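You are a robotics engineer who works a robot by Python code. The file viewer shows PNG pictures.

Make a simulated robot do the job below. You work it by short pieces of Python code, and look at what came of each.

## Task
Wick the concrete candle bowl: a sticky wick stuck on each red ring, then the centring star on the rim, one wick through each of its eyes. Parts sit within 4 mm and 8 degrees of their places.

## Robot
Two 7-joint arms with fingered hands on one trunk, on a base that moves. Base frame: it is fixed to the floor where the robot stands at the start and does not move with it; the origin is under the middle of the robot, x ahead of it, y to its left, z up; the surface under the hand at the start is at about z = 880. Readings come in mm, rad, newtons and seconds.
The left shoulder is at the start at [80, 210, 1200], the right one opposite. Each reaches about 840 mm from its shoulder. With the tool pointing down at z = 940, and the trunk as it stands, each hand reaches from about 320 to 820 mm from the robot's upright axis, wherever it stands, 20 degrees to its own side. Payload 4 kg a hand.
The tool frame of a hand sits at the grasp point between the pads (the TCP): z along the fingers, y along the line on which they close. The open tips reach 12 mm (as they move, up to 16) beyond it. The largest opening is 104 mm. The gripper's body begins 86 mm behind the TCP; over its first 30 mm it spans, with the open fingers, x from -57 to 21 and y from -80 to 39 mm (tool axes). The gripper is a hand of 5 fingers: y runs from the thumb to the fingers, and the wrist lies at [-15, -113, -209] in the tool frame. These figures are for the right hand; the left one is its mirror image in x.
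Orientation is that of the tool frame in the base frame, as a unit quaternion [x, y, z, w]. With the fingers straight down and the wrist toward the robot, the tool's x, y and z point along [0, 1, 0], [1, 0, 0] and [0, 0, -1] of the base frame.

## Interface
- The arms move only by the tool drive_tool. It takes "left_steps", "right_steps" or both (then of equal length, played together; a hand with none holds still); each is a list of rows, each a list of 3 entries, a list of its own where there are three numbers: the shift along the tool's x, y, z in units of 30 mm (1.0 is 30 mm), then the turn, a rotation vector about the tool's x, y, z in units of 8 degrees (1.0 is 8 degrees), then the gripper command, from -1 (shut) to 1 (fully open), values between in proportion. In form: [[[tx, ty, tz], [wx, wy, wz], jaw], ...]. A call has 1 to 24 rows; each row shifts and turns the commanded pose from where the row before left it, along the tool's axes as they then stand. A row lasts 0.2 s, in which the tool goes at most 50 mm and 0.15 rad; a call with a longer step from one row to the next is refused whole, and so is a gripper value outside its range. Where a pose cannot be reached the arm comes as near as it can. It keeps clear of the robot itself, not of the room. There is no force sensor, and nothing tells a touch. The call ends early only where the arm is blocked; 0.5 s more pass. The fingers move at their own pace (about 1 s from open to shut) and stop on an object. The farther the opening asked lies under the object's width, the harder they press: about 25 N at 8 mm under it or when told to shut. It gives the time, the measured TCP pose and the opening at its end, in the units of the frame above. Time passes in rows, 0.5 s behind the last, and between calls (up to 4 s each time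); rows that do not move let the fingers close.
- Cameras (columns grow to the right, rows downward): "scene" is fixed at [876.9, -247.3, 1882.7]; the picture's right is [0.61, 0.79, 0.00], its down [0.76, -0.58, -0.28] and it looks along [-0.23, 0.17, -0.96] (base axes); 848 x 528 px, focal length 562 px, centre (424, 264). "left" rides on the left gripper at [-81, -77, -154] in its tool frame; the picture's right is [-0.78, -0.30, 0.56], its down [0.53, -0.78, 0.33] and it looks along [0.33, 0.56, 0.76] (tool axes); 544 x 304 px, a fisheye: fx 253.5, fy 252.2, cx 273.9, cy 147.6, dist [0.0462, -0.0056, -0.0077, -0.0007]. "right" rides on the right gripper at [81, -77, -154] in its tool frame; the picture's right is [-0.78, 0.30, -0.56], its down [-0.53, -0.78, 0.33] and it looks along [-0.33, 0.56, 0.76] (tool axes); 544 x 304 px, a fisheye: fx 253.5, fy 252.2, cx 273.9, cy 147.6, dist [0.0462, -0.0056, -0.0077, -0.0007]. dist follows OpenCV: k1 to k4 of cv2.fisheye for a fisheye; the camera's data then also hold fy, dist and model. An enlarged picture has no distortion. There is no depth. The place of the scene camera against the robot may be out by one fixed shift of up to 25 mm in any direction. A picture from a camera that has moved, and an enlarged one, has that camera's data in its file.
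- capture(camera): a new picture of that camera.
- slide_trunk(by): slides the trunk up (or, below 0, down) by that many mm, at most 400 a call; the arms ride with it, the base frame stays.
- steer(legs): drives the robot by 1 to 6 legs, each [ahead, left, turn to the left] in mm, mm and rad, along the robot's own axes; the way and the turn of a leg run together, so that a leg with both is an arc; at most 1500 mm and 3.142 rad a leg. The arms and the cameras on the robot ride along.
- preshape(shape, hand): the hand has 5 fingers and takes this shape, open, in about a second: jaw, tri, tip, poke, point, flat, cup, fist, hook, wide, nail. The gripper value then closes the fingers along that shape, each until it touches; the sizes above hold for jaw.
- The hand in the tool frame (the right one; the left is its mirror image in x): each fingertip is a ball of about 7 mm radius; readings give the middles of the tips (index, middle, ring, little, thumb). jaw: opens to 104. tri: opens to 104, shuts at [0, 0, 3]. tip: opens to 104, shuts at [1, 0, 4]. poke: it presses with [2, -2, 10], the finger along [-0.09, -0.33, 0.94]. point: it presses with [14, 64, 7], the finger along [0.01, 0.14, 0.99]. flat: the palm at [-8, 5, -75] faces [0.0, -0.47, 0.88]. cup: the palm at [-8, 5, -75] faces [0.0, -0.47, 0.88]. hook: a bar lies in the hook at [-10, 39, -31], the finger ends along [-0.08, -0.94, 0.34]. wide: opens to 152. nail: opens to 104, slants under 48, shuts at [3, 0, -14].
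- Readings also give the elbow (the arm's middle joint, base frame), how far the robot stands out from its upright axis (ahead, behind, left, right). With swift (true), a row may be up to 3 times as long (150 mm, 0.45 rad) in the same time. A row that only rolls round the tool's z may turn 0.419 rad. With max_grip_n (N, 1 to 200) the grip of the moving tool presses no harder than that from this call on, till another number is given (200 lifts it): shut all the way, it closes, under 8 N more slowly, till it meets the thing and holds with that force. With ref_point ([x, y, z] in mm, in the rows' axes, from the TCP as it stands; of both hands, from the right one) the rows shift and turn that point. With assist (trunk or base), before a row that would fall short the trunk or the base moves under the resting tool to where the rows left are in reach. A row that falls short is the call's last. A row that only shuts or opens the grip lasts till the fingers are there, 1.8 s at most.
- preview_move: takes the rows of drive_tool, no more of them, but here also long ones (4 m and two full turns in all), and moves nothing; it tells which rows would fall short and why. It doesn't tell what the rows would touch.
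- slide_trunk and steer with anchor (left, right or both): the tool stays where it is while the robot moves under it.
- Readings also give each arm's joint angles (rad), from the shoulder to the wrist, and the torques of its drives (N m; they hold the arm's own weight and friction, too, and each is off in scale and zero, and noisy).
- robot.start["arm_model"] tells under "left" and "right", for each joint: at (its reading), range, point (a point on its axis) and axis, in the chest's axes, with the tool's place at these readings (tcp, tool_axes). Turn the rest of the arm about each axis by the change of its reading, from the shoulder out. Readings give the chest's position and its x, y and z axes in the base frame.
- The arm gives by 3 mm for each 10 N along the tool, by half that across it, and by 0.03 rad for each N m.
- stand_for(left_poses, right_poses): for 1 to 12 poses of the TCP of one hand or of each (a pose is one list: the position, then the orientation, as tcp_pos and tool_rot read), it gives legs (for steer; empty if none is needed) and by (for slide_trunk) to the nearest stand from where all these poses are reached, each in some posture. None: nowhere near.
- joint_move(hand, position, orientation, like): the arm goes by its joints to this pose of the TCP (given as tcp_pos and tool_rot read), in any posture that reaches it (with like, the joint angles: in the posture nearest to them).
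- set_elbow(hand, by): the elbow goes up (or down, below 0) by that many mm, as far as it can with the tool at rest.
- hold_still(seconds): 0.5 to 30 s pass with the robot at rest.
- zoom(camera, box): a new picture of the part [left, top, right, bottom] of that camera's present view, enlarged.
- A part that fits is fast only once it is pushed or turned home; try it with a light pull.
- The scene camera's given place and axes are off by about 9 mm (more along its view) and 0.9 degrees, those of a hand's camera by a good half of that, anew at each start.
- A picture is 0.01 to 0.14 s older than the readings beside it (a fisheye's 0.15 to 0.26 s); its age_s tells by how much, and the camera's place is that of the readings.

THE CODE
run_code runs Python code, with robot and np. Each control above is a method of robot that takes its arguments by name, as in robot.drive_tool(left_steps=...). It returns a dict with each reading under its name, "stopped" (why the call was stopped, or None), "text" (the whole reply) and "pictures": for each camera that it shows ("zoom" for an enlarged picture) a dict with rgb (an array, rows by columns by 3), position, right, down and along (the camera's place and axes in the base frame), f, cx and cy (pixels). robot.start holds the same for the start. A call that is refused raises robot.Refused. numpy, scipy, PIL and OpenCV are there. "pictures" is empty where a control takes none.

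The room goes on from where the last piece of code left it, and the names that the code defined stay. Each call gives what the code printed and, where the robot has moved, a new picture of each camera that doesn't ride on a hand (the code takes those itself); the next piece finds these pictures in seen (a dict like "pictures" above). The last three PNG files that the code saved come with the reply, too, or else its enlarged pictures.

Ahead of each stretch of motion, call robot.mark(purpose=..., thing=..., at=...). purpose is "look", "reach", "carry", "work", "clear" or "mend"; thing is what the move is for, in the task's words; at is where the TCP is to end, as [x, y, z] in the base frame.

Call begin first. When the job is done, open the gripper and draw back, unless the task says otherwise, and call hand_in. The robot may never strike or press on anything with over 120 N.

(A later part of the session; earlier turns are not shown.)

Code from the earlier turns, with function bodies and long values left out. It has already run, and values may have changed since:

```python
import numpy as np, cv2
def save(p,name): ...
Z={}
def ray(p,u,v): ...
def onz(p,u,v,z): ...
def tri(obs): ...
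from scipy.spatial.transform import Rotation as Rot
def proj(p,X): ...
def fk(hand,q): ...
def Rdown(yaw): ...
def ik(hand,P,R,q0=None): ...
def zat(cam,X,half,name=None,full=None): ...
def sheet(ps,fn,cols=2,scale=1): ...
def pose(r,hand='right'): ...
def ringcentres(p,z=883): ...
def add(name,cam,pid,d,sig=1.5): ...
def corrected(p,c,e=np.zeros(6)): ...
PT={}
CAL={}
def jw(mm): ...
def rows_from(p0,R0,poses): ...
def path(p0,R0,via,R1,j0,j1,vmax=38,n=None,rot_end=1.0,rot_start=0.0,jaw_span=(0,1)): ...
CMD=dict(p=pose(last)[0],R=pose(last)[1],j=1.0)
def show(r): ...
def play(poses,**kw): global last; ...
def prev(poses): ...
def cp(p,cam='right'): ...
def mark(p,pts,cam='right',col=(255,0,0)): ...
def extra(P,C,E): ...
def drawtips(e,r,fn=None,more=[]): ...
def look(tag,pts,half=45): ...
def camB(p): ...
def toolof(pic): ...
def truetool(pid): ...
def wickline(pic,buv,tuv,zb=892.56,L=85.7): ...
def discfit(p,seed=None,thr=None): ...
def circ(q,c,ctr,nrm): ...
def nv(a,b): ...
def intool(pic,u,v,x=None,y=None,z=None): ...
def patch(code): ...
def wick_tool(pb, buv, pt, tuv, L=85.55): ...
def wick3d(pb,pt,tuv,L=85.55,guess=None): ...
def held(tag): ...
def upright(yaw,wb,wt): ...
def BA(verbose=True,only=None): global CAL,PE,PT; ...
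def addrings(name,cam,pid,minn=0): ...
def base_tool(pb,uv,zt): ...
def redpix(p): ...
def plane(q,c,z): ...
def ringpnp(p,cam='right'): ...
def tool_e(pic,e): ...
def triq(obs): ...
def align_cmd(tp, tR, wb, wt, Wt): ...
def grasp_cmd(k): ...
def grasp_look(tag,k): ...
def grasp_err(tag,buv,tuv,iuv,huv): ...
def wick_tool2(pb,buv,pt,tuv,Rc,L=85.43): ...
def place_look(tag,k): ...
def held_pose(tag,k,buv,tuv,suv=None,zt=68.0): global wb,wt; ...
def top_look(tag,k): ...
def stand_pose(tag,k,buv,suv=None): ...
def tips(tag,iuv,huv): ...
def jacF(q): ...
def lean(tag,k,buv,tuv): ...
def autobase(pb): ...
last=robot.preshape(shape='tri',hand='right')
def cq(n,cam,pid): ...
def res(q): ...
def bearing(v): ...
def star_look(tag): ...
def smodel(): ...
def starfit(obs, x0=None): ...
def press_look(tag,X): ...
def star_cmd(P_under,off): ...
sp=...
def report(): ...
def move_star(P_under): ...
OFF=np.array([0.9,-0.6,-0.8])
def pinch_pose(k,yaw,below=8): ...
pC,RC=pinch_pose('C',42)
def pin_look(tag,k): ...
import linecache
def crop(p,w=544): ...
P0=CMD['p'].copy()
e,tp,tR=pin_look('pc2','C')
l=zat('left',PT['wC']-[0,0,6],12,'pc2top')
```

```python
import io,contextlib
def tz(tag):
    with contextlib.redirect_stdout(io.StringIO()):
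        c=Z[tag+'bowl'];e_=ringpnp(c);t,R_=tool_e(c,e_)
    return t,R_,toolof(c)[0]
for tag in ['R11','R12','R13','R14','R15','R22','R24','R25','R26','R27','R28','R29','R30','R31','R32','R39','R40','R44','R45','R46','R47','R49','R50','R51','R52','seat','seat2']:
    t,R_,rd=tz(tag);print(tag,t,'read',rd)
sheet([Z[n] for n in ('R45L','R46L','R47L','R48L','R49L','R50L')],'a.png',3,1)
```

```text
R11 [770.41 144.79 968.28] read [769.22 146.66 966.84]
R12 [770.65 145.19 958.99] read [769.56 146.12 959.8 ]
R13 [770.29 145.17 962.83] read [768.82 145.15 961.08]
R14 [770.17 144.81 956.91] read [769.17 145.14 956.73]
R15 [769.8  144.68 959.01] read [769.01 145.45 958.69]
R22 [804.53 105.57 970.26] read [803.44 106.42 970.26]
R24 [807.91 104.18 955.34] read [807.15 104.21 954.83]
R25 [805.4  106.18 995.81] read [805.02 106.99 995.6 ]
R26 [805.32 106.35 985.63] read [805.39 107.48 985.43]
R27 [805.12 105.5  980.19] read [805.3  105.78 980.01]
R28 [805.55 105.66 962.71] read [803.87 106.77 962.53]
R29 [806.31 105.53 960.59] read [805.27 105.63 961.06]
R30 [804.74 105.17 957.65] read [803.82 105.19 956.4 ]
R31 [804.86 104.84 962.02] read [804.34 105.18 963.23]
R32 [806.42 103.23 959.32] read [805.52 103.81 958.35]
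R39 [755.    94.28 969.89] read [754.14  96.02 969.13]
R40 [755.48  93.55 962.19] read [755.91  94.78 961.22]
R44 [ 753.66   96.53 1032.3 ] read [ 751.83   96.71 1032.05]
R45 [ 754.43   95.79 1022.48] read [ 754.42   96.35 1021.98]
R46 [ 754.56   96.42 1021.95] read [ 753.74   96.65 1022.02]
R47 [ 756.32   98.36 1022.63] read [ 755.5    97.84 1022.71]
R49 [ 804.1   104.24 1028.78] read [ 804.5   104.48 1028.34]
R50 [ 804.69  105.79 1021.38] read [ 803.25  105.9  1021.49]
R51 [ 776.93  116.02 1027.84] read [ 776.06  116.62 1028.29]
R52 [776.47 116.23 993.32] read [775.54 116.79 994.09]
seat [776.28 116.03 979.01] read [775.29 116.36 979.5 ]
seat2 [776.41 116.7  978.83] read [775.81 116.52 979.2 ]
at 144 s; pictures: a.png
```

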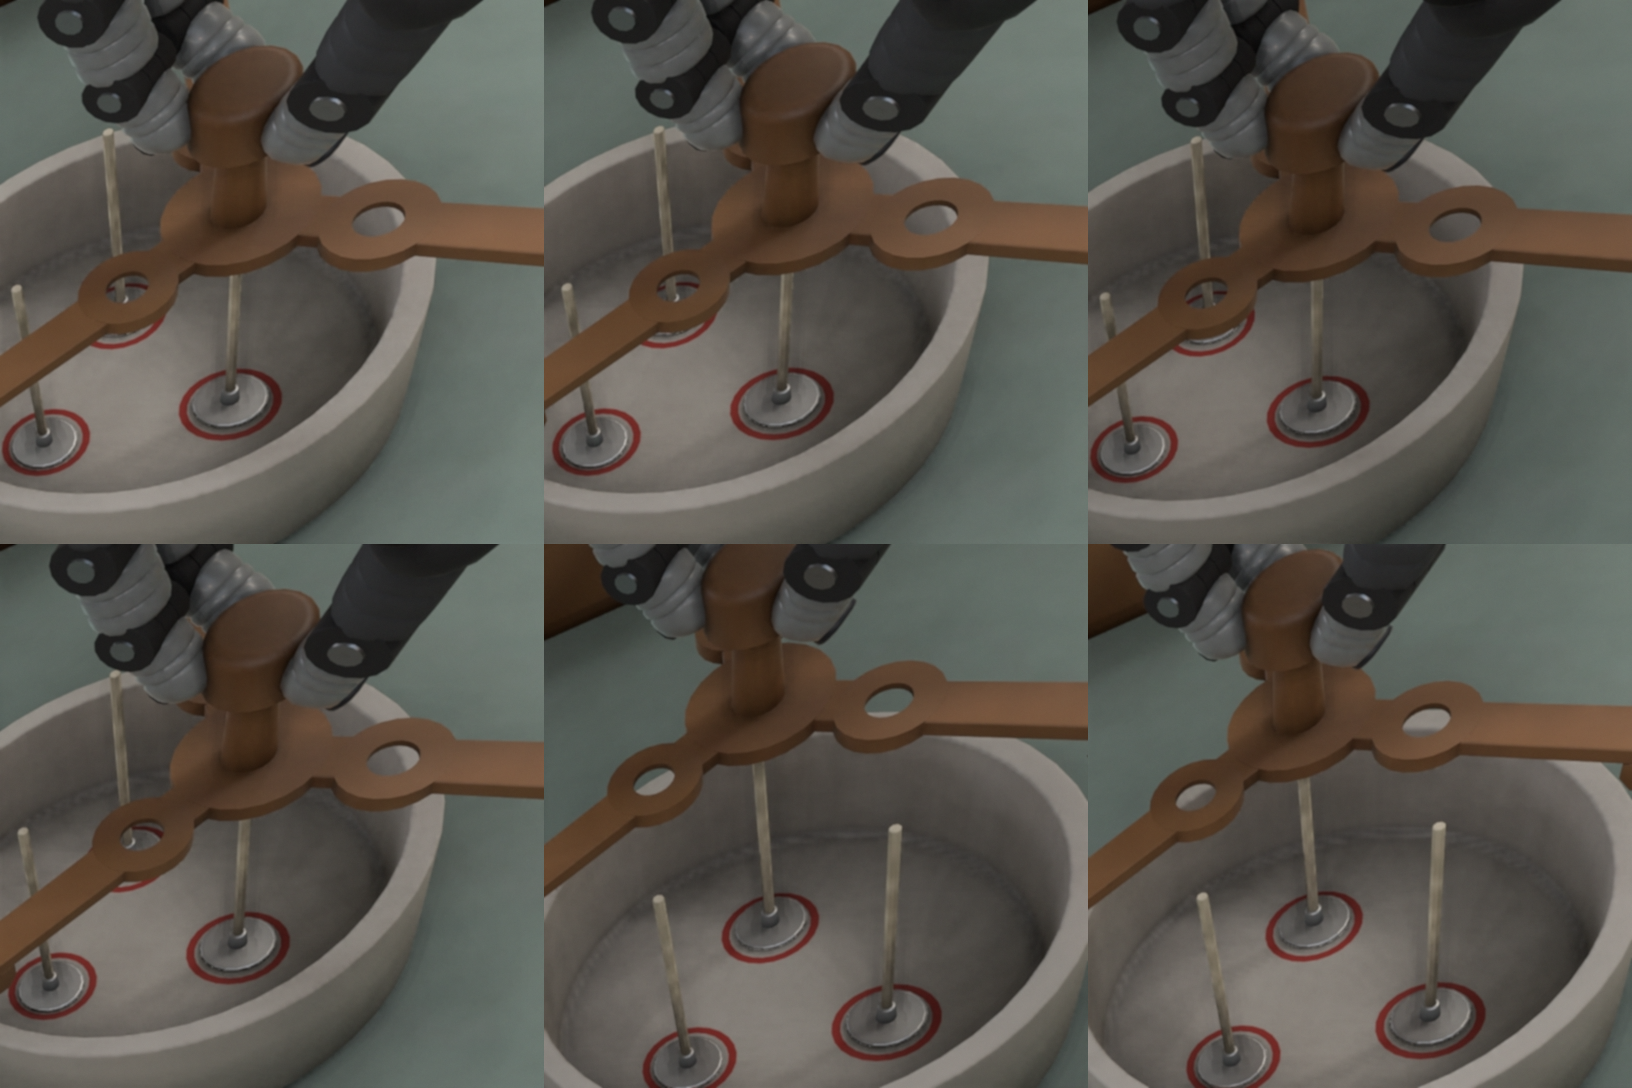

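```python
qs=corrected(Z['pc2s'],CAL['scene'],PE['s'])
W0=onz(corrected(Z['pc0s'],CAL['scene'],PE['s']),478,384,PT['rC'][2]+3.5);print('before',W0-PT['rC'],'top',PT['wC']-PT['rC'])
for lift in (2.3,2.8,3.3):
    W2=onz(qs,449,393,PT['rC'][2]+3.5+lift);print(lift,W2-PT['rC'],W2-W0)
# tool pose: use the commanded pose + mean offset
tp2=CMD['p']+np.array([1.0,-0.6,-0.6]);tR2=tR
wt=intool(Z['pc2f'],460/1.5,386/1.5,z=-4.4);print('top tool',wt,'world',tp2+tR2@wt-PT['rC'])
a=zat('right',PT['rC']+[0,0,20],30,'pc2b');sheet([a],'a.png',1,2)
s=zat('scene',PT['rC'],7,'pc2ss');sheet([s],'b.png',1,1.2)
```

```text
before [ 0.67 -0.78  3.5 ] top [ 0.98 -0.72 86.57]
2.3 [-0.32 -4.95  5.8 ] [-0.99 -4.16  2.3 ]
2.8 [-0.28 -5.13  6.3 ] [-0.96 -4.35  2.8 ]
3.3 [-0.25 -5.31  6.8 ] [-0.92 -4.53  3.3 ]
top tool [ 0.35 -1.24 -4.4 ] world [ 1.28 -1.59 89.67]
at 144 s; pictures: a.png, b.png
```

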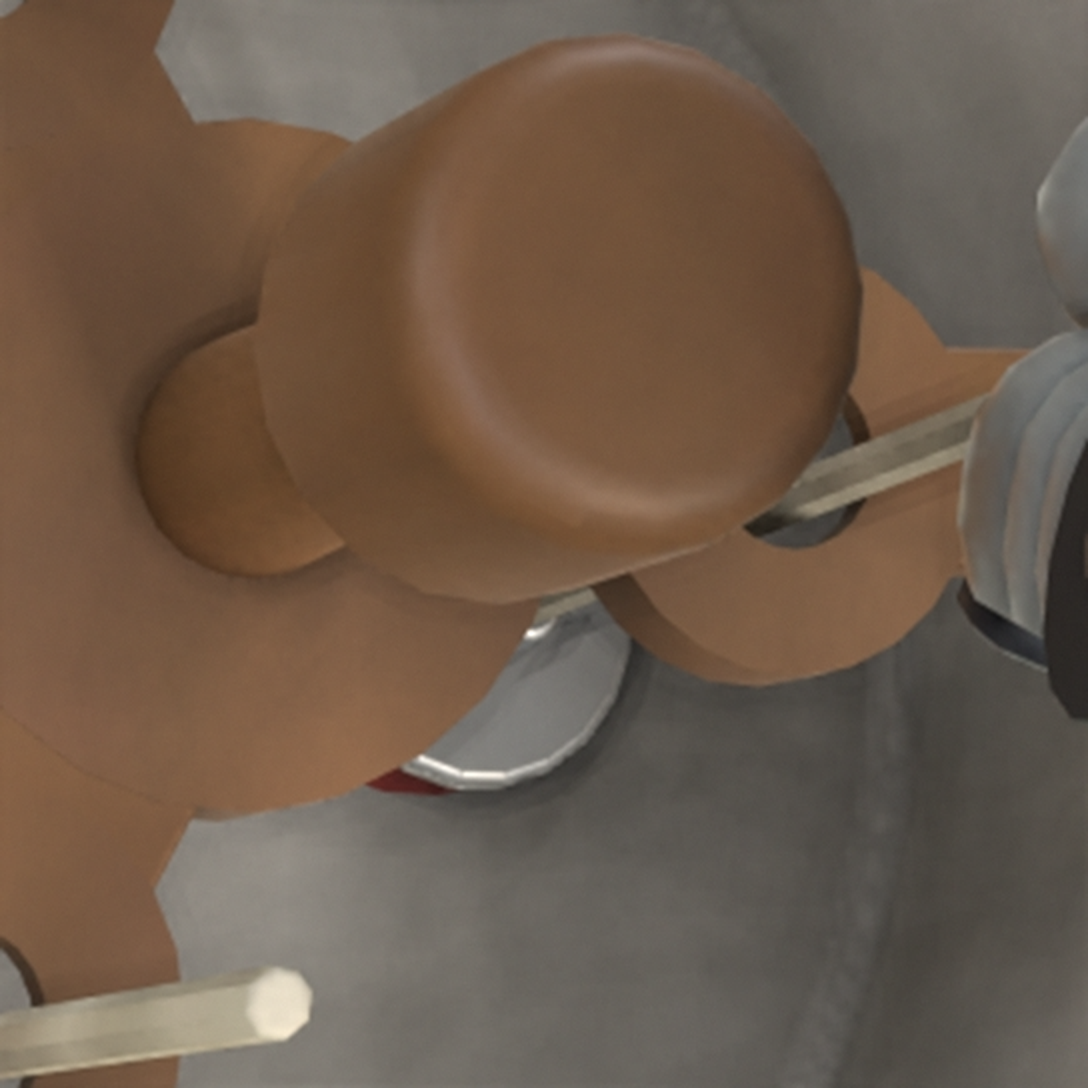

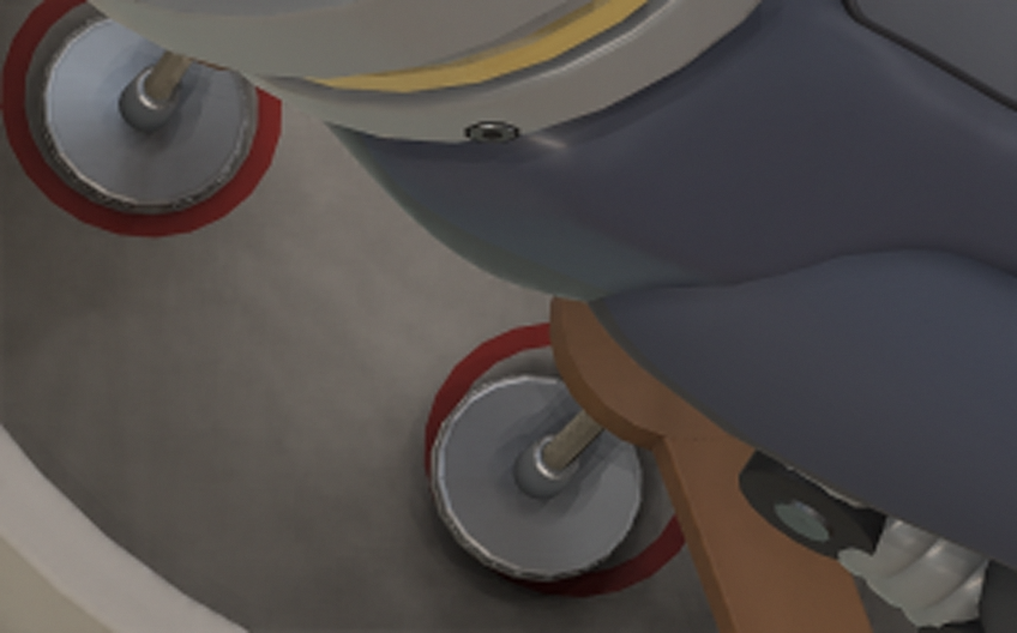

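```python
Wb=PT['rC']+[-0.1,-5.1,1.5+2.8];Wt_=PT['rC']+[1.3,-1.6,89.7]
wb=tR2.T@(Wb-tp2);wt=tR2.T@(Wt_-tp2)
pc,Rp=align_cmd(tp2,tR2,wb,wt,PT['rC']+[0,0.3,1.5]);print(pc,CMD['p'],np.degrees(Rot.from_matrix(Rp@CMD['R'].T).as_rotvec()))
robot.mark(purpose='mend',thing='wick',at=[float(x) for x in pc])
ps=path(CMD['p'],CMD['R'],[pc+[0,0,1.6]],Rp,-1,-1,n=2)
play(ps+[ps[-1]]*3,max_grip_n=4)
e,tp,tR=pin_look('pc3','C')
```

```text
[804.91 108.2  975.1 ] [806.14 106.12 977.77] [ 2.35 -0.94 -0.  ]
t 144.6 stop None tcp [805.1 107.6 976.5] cmd [804.91 108.2  976.7 ] rot err deg [ 0.01 -0.24  0.2 ] open 0.0
 tips [1.9, 4.7, 4.1] [-0.5, -9.2, 3.4] q [0.574, 1.243, -1.171, 1.272, 1.136, -1.14, 0.009] tq [0.45, 11.11, 3.26, 2.54, -0.05, 1.06, 0.09]
pnp [ 0.63 -0.47 -0.42] [-0.01 -0.    0.03] rms 0.6029093211412188 4326
true tcp [805.53 106.9  976.6 ] true-cmd [ 0.62 -1.3  -0.11]
wick top in tool [-0.85 -0.54 -1.91]
at 145 s; pictures: scene, a.png, b.png, c.png
```

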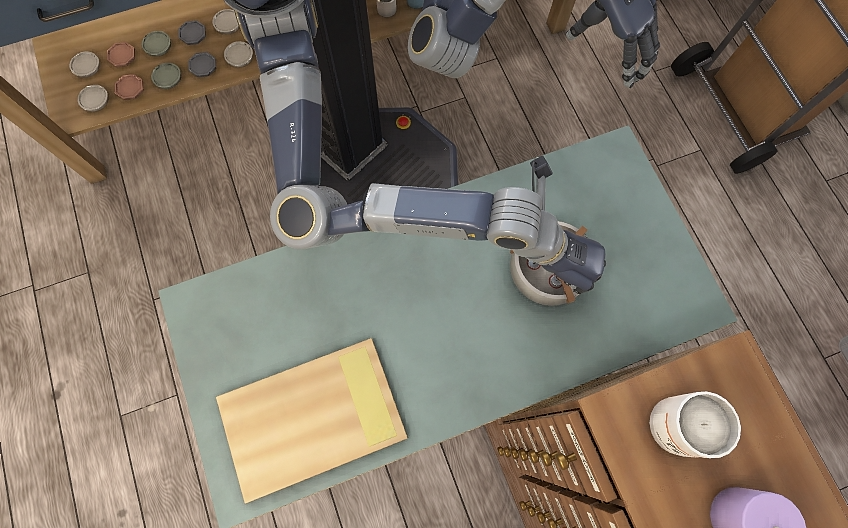

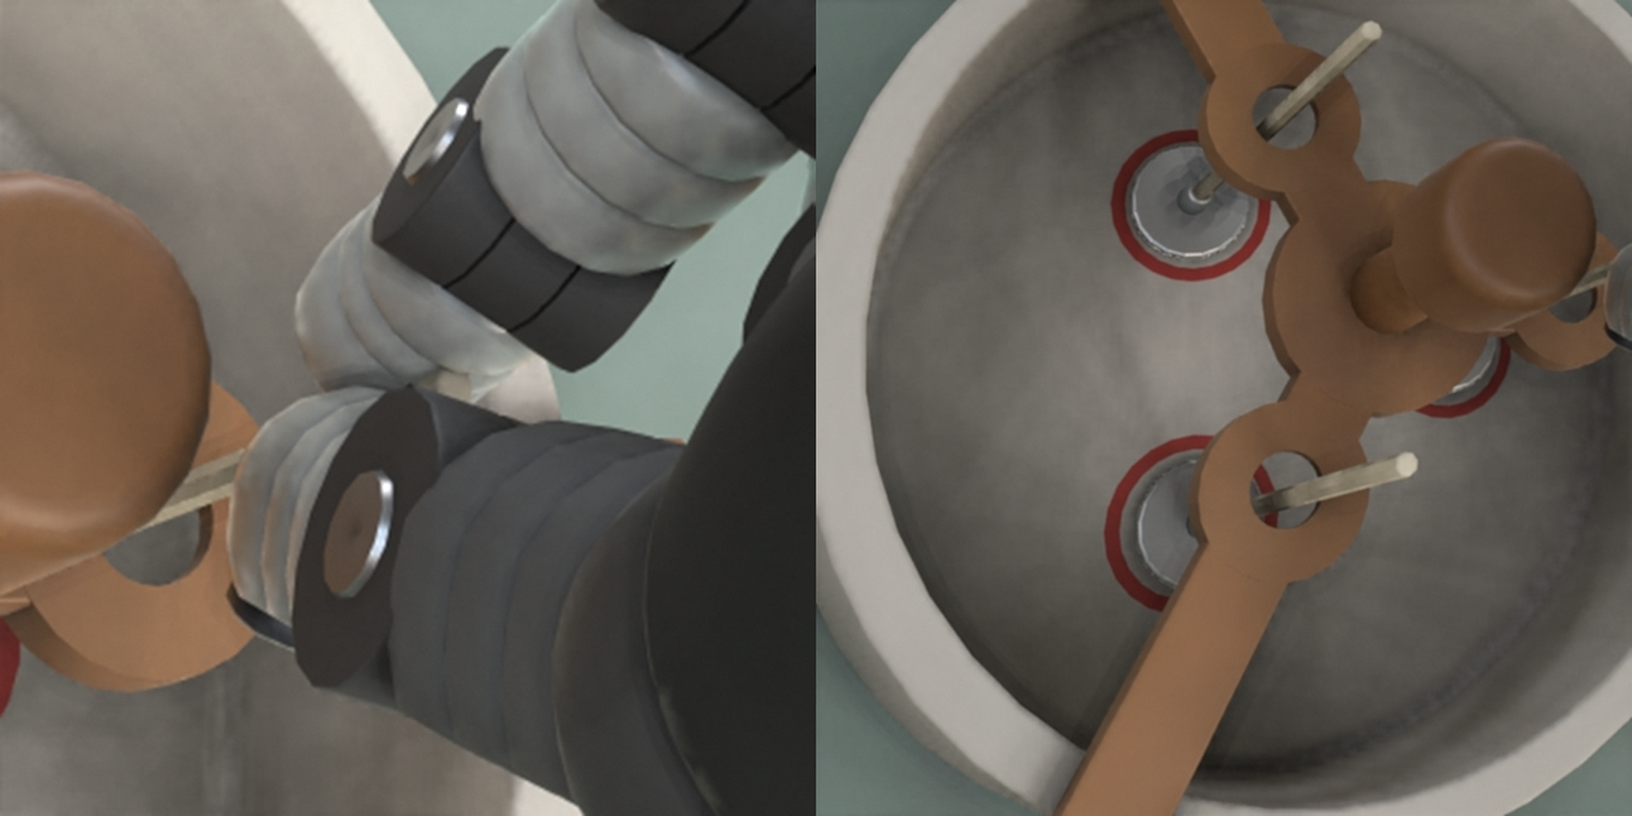

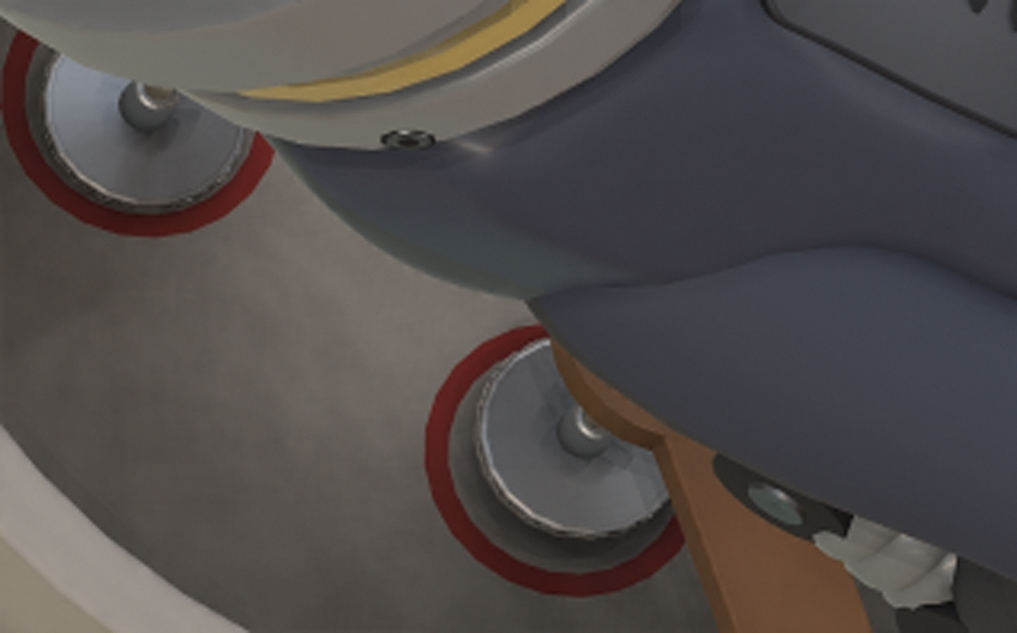

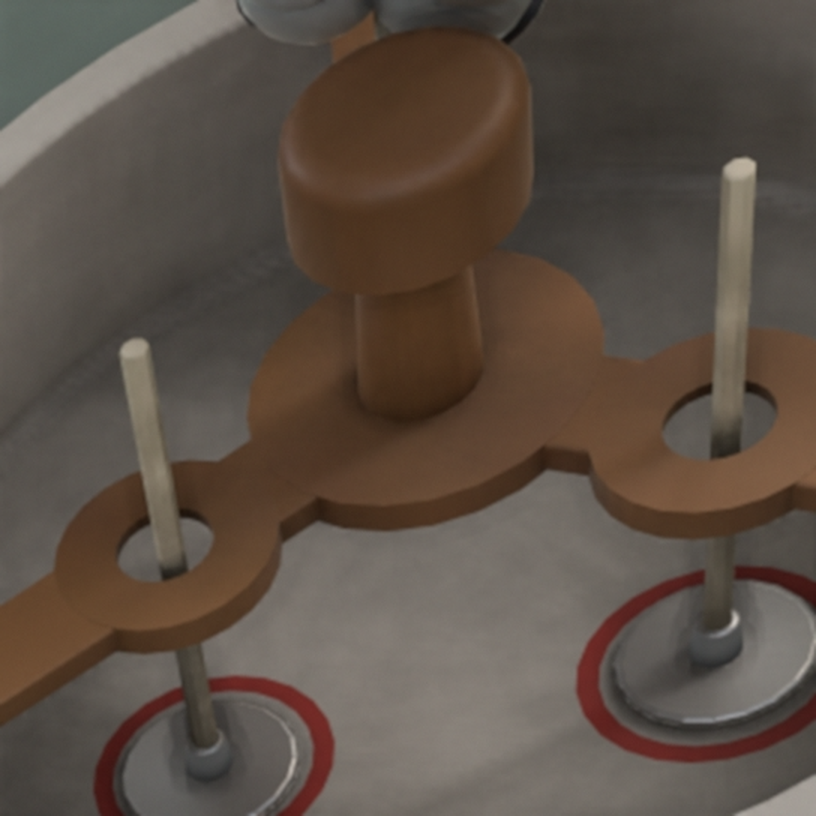

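```python
qs=corrected(Z['pc3s'],CAL['scene'],PE['s'])
for lift in (1.2,1.6,2.0):
    W2=onz(qs,585/1.2,432/1.2,PT['rC'][2]+3.5+lift);print(lift,W2-PT['rC'])
wt=intool(Z['pc3f'],455/1.5,384/1.5,z=-4.4);print('top tool',wt,'world',tp+tR@wt-PT['rC'])
```

```text
1.2 [-0.74  1.47  4.7 ]
1.6 [-0.72  1.32  5.1 ]
2.0 [-0.69  1.17  5.5 ]
top tool [ 0.7  -1.29 -4.4 ] world [-0.67 -0.18 89.05]
at 145 s; pictures: none, as the robot has not moved
```

```python
Rp=CMD['R'];P1=CMD['p']+[0.6,-1.1,-0.6];P2=P1+[0,0,-1.5]
robot.mark(purpose='mend',thing='wick',at=[float(x) for x in P2])
play([(P1,Rp,-1),(P2,Rp,-1),(P2,Rp,-1),(P2,Rp,-1)],max_grip_n=4)
s0=zat('scene',PT['rC'],12,'pc4s')
up=np.array([790,111,1014.])
robot.mark(purpose='clear',thing='wick',at=[float(x) for x in up])
ps=[(P2,Rp,jw(16))]+path(P2,Rp,[P2+[0,0,22],up],Rdown(30),jw(16),jw(16),n=5,rot_start=.4)
play(ps+[ps[-1]]*2)
s=zat('scene',PT['rC'],12,'pc5s');sheet([s0,s],'b.png',2,1)
r=zat('right',[776,117,945],75,'r5');sheet([r],'a.png',1,2)
```

```text
t 145.5 stop None tcp [805.4 106.1 974. ] cmd [805.51 107.1  974.6 ] rot err deg [-0.04 -0.09  0.2 ] open 0.0
 tips [1.9, 4.7, 4.1] [-0.5, -9.2, 3.4] q [0.576, 1.237, -1.173, 1.271, 1.134, -1.136, 0.003] tq [0.84, 10.69, 3.12, 2.75, -0.1, 1.05, 0.09]
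t 148.1 stop None tcp [ 791.2  110.2 1014.1] cmd [ 790.  111. 1014.] rot err deg [ 0.03 -0.41  0.16] open 14.6
 tips [1.7, 14.9, 4.6] [0.4, -16.9, 3.4] q [0.552, 1.349, -1.194, 1.377, 1.025, -1.278, 0.375] tq [0.5, 10.43, 3.65, 1.84, -0.3, 0.93, 0.02]
at 148 s; pictures: scene, b.png, a.png
```

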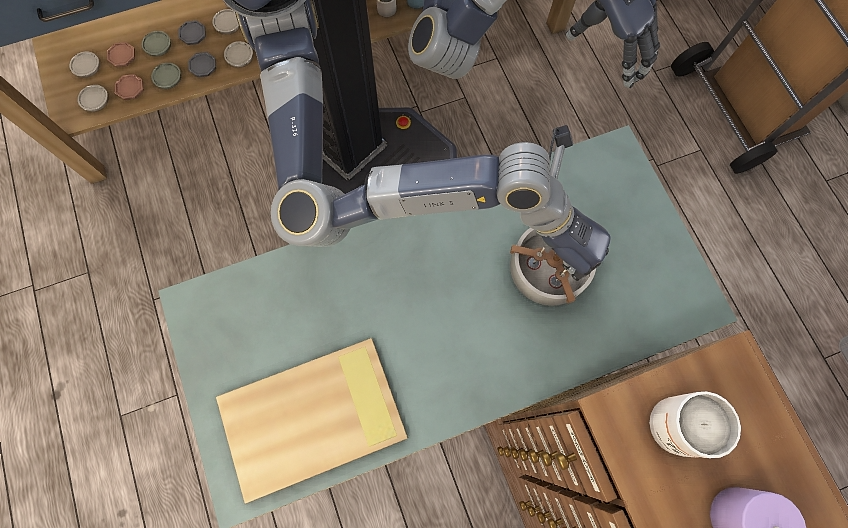

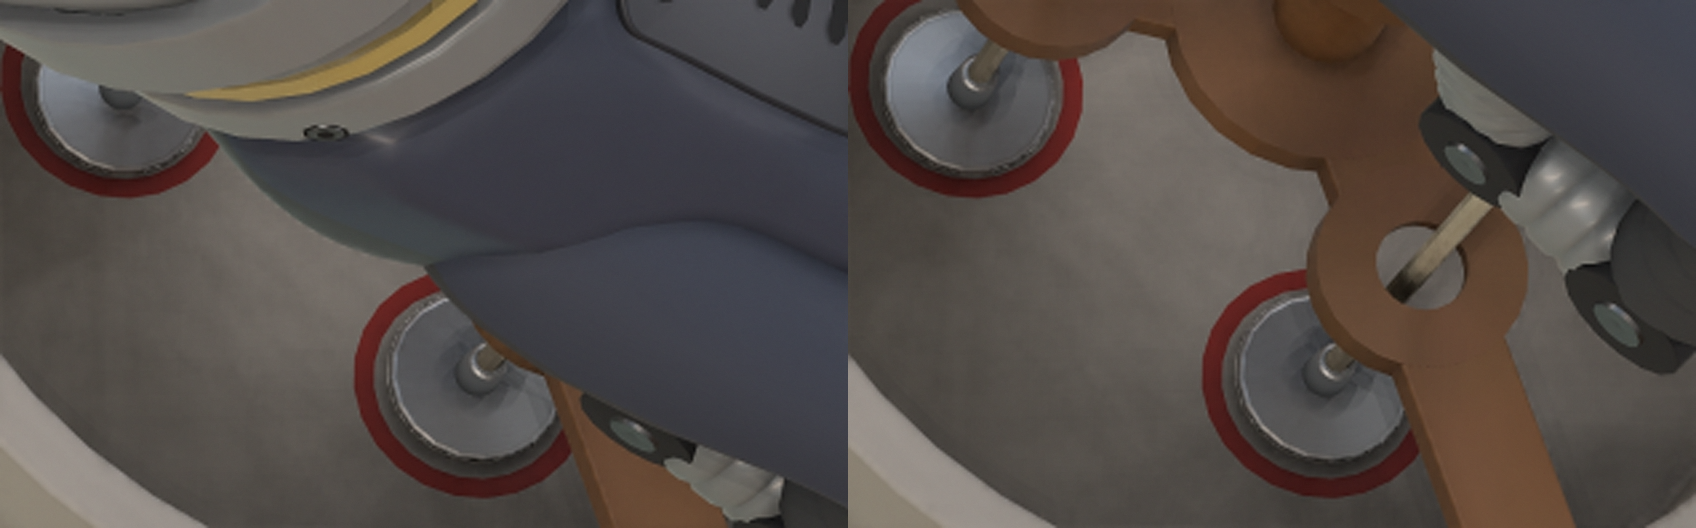

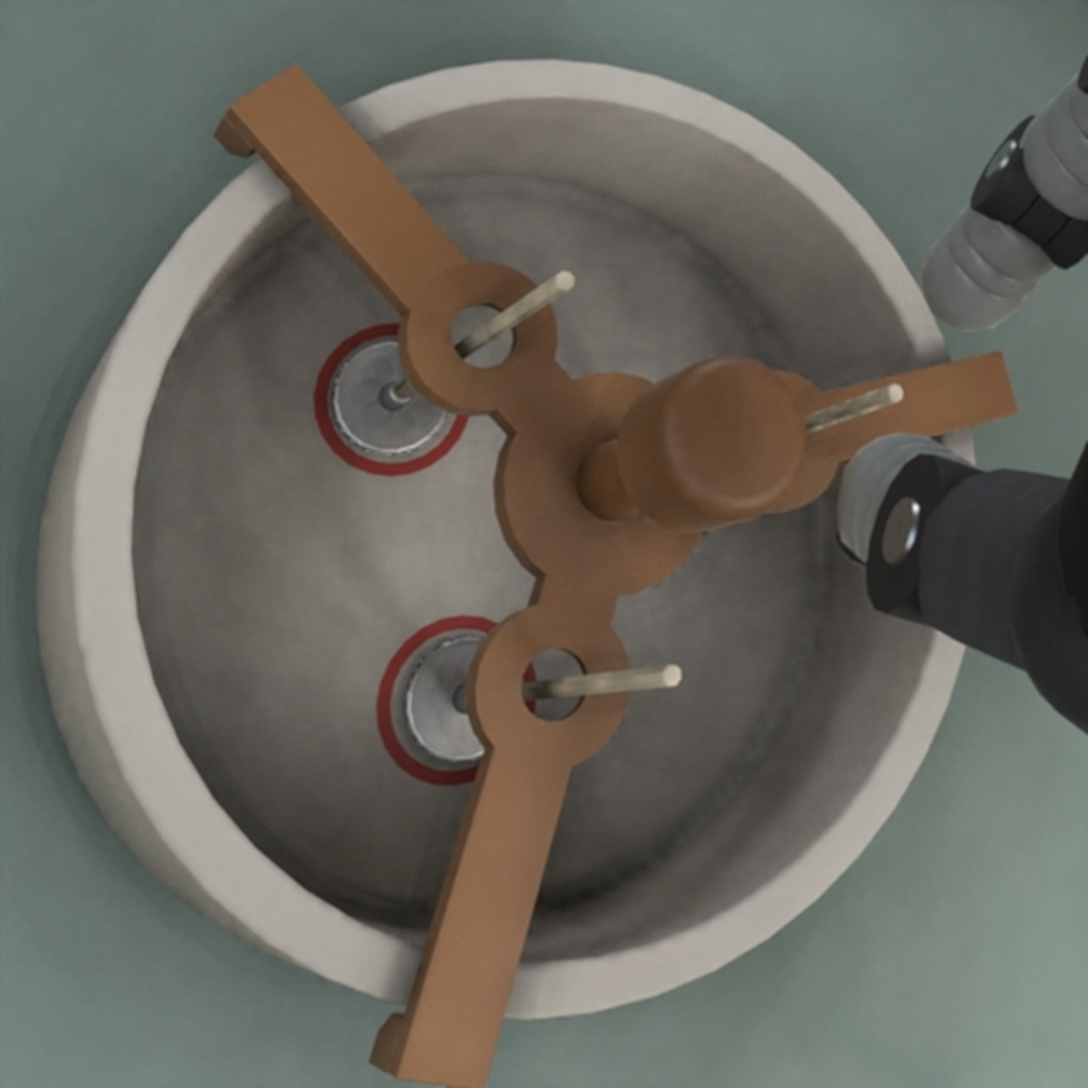

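```python
Wc=onz(corrected(Z['pc5s'],CAL['scene'],PE['s']),481,371,PT['rC'][2]+3.5);print(Wc-PT['rC'],'sp',sp)
PT['wC']=np.r_[Wc[:2]+[0.3,0.05],978.7]
SC=np.array([776.5,116.9]);Rk=Rdown(-17)
gS=np.r_[SC-(Rk@np.array([0.3,1.2,0]))[:2],979.3]-OFF
for k in 'ABC': print(k,Rk.T@(PT['w'+k]-gS-OFF))
ps=path(CMD['p'],CMD['R'],[gS+[1,0,31],gS+[0,0,18],gS],Rk,1,jw(28),n=13,rot_end=0.62,jaw_span=(0,0.35))
for P,R_,j in ps: print(P,round((j+1)*52),round(np.degrees(np.arctan2(R_[1,1],R_[0,1]))))
pv=prev(ps)
```

```text
[-0.28  0.48  3.5 ] sp [-0.38  0.03 39.57]
A [-25.53 -13.99   0.21]
B [ 26.33 -13.5    0.52]
C [-0.83 31.05  0.6 ]
[ 789.24  111.35 1014.  ] 100 29
[ 787.13  112.33 1013.94] 90 25
[ 783.69  113.94 1013.69] 72 19
[ 779.37  115.94 1013.01] 50 11
[ 775.37  117.56 1011.12] 28 4
[ 774.69  117.56 1006.35] 28 -4
[ 774.43  117.56 1001.53] 28 -12
[774.36 117.56 996.71] 28 -17
[774.36 117.56 991.88] 28 -17
[774.36 117.56 987.08] 28 -17
[774.36 117.56 983.26] 28 -17
[774.36 117.56 980.94] 28 -17
[774.36 117.56 980.1 ] 28 -17
13 every row is in reach
right fingertips at the last pose, as now bent (base frame): [[789.0, 114.0, 975.0], [768.0, 111.0, 1027.0], [761.0, 95.0, 1034.0], [756.0, 85.0, 1040.0], [758.0, 122.0, 976.0]]
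at 148 s; pictures: scene
```

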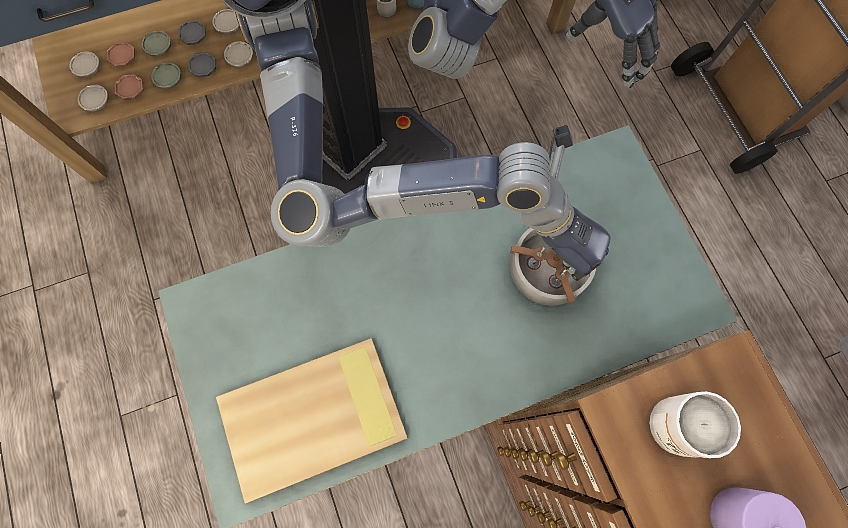

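```python
gS=np.r_[SC-(Rk@np.array([-0.3,0.2,0]))[:2],979.3]-OFF
robot.mark(purpose='mend',thing='centring star',at=[float(x) for x in gS])
r=robot.preshape(shape='tri',hand='right');CMD['j']=1
ps=path(CMD['p'],CMD['R'],[gS+[1,0,31],gS+[0,0,18],gS],Rk,1,jw(28),n=12,rot_end=0.62,jaw_span=(0,0.35))
play(ps+[ps[-1]]*2,max_grip_n=20)
print(last['right_fingertips'])
e,tp,tR=press_look('g2',[776,117,950])
```

```text
t 152.1 stop None tcp [776.9 117.3 979.1] cmd [775.5  117.85 980.1 ] rot err deg [ 0.04 -0.25  0.49] open 26.8
 tips [8.3, 21.7, 4.0] [-0.4, -22.2, 3.4] q [0.346, 1.316, -1.297, 1.381, 0.614, -1.649, 1.33] tq [0.57, 10.81, 3.05, 2.35, -0.8, 0.33, 0.07]
[[8.3, 21.7, 4.0], [-7.8, 21.0, 3.7], [-25.7, -7.5, -55.6], [-36.3, -8.0, -61.1], [-0.4, -22.2, 3.4]]
pnp [ 0.39 -0.53  0.23] [-0.01 -0.01  0.02] rms 0.5901829850919239 4769
true tcp [776.66 117.11 979.13] true-cmd [ 1.16 -0.73 -0.97]
at 152 s; pictures: scene, a.png, b.png
```

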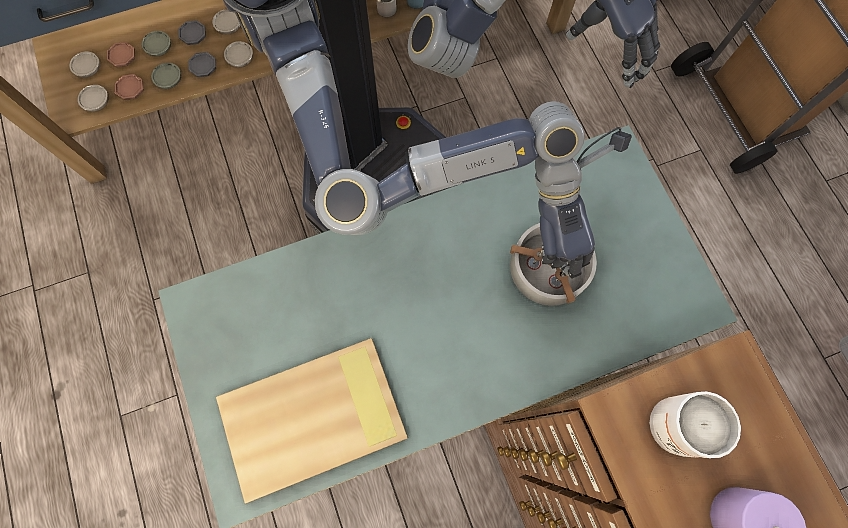

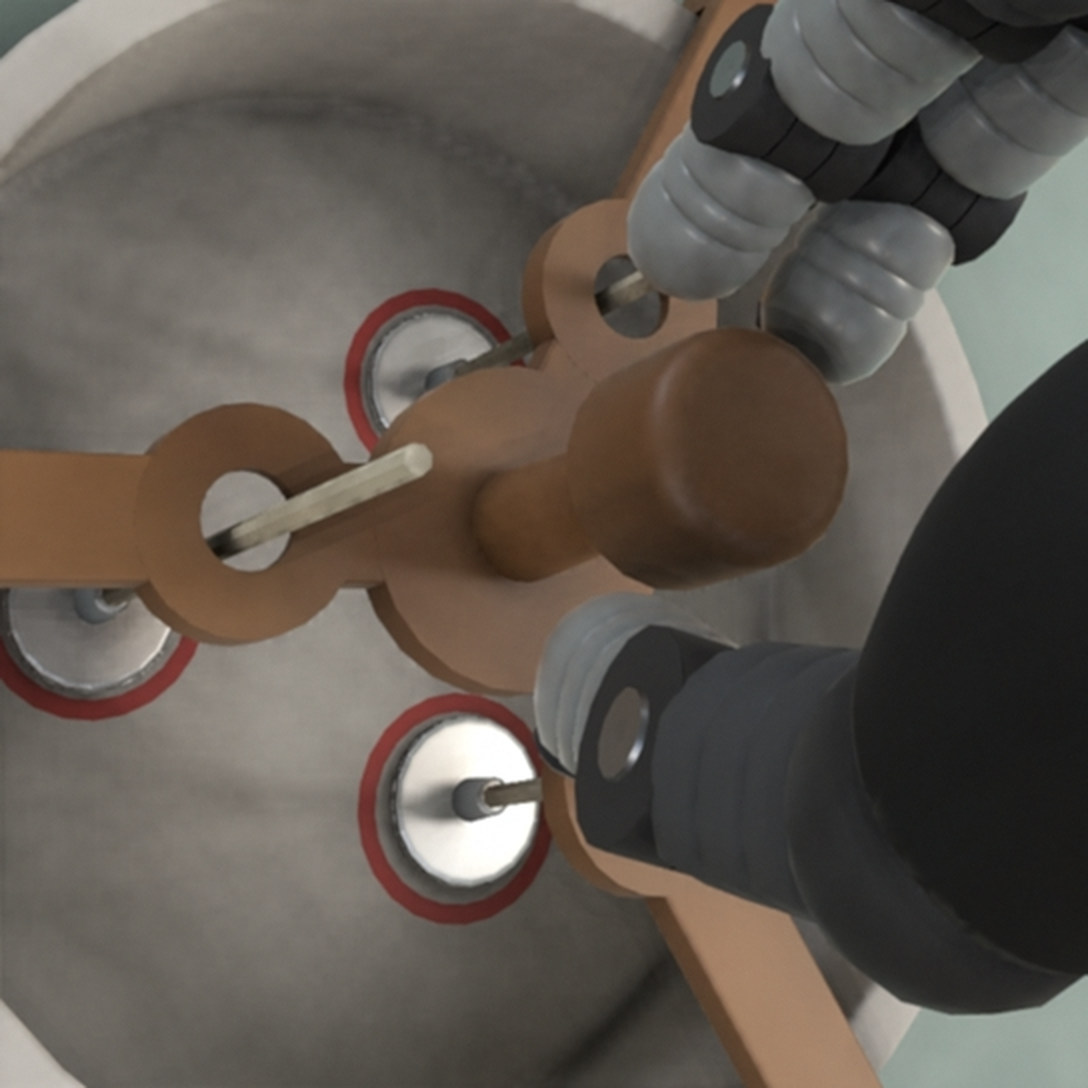

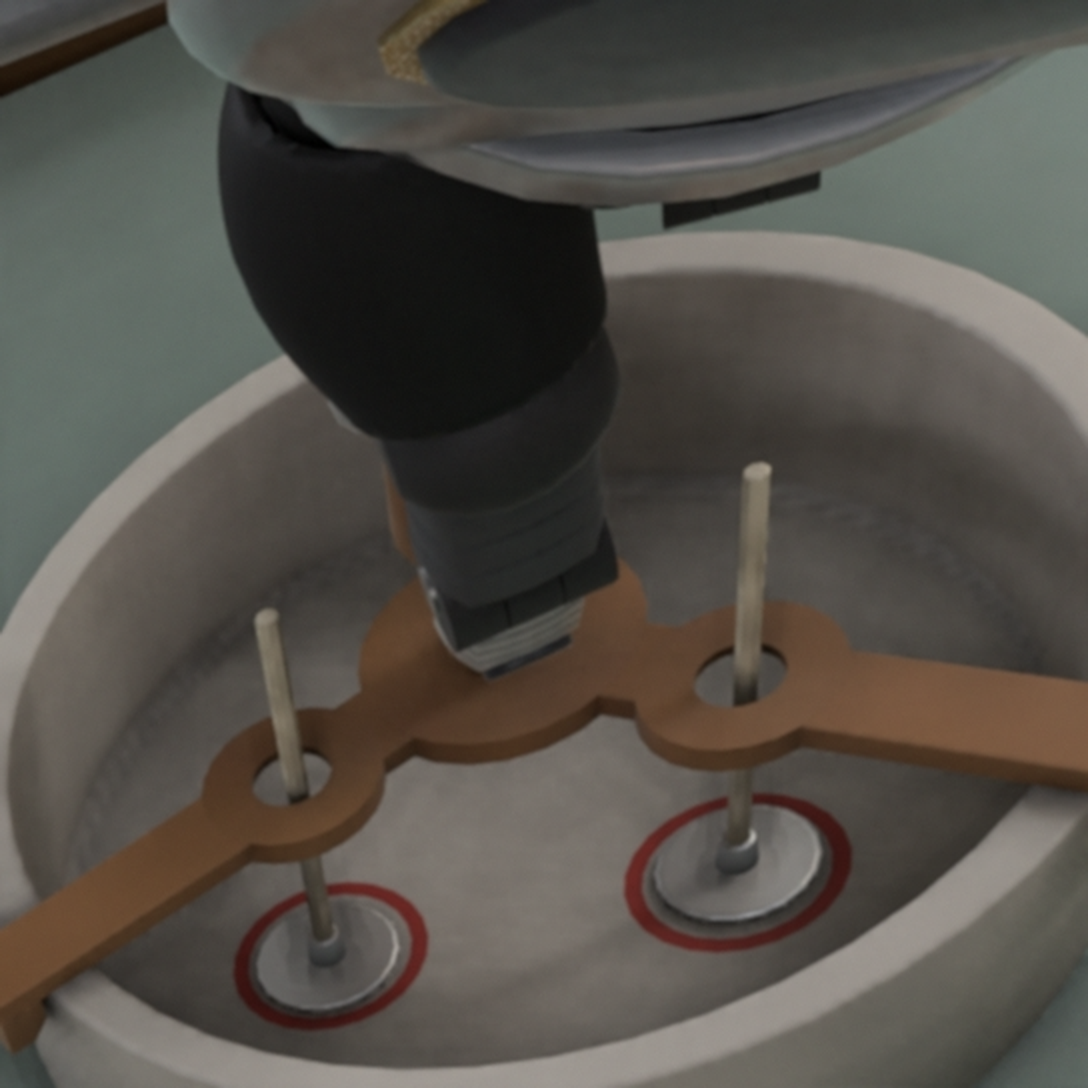

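```python
robot.mark(purpose='mend',thing='centring star',at=[float(x) for x in gS])
play([(gS,Rk,-1)]*3,max_grip_n=20);print(last['right_fingertips'])
e,tp,tR=press_look('g3',[776,117,950])
sheet([Z['g3w']],'c.png',1,2)
```

```text
t 153.9 stop None tcp [776.9 117.3 979.2] cmd [775.5  117.85 980.1 ] rot err deg [ 0.04 -0.25  0.49] open 13.7
 tips [8.4, 12.9, 4.5] [-0.2, -13.8, 3.8] q [0.346, 1.316, -1.297, 1.381, 0.614, -1.649, 1.33] tq [0.74, 10.75, 3.29, 2.31, -0.76, 0.29, 0.05]
[[8.4, 12.9, 4.5], [-8.7, 14.2, 4.1], [-25.1, -6.7, -62.7], [-36.2, -6.9, -67.7], [-0.2, -13.8, 3.8]]
pnp [ 0.5  -0.64  0.05] [-0.01 -0.01  0.01] rms 0.5971343182426299 5008
true tcp [776.73 117.02 979.16] true-cmd [ 1.23 -0.83 -0.94]
at 154 s; pictures: scene, a.png, b.png, c.png
```

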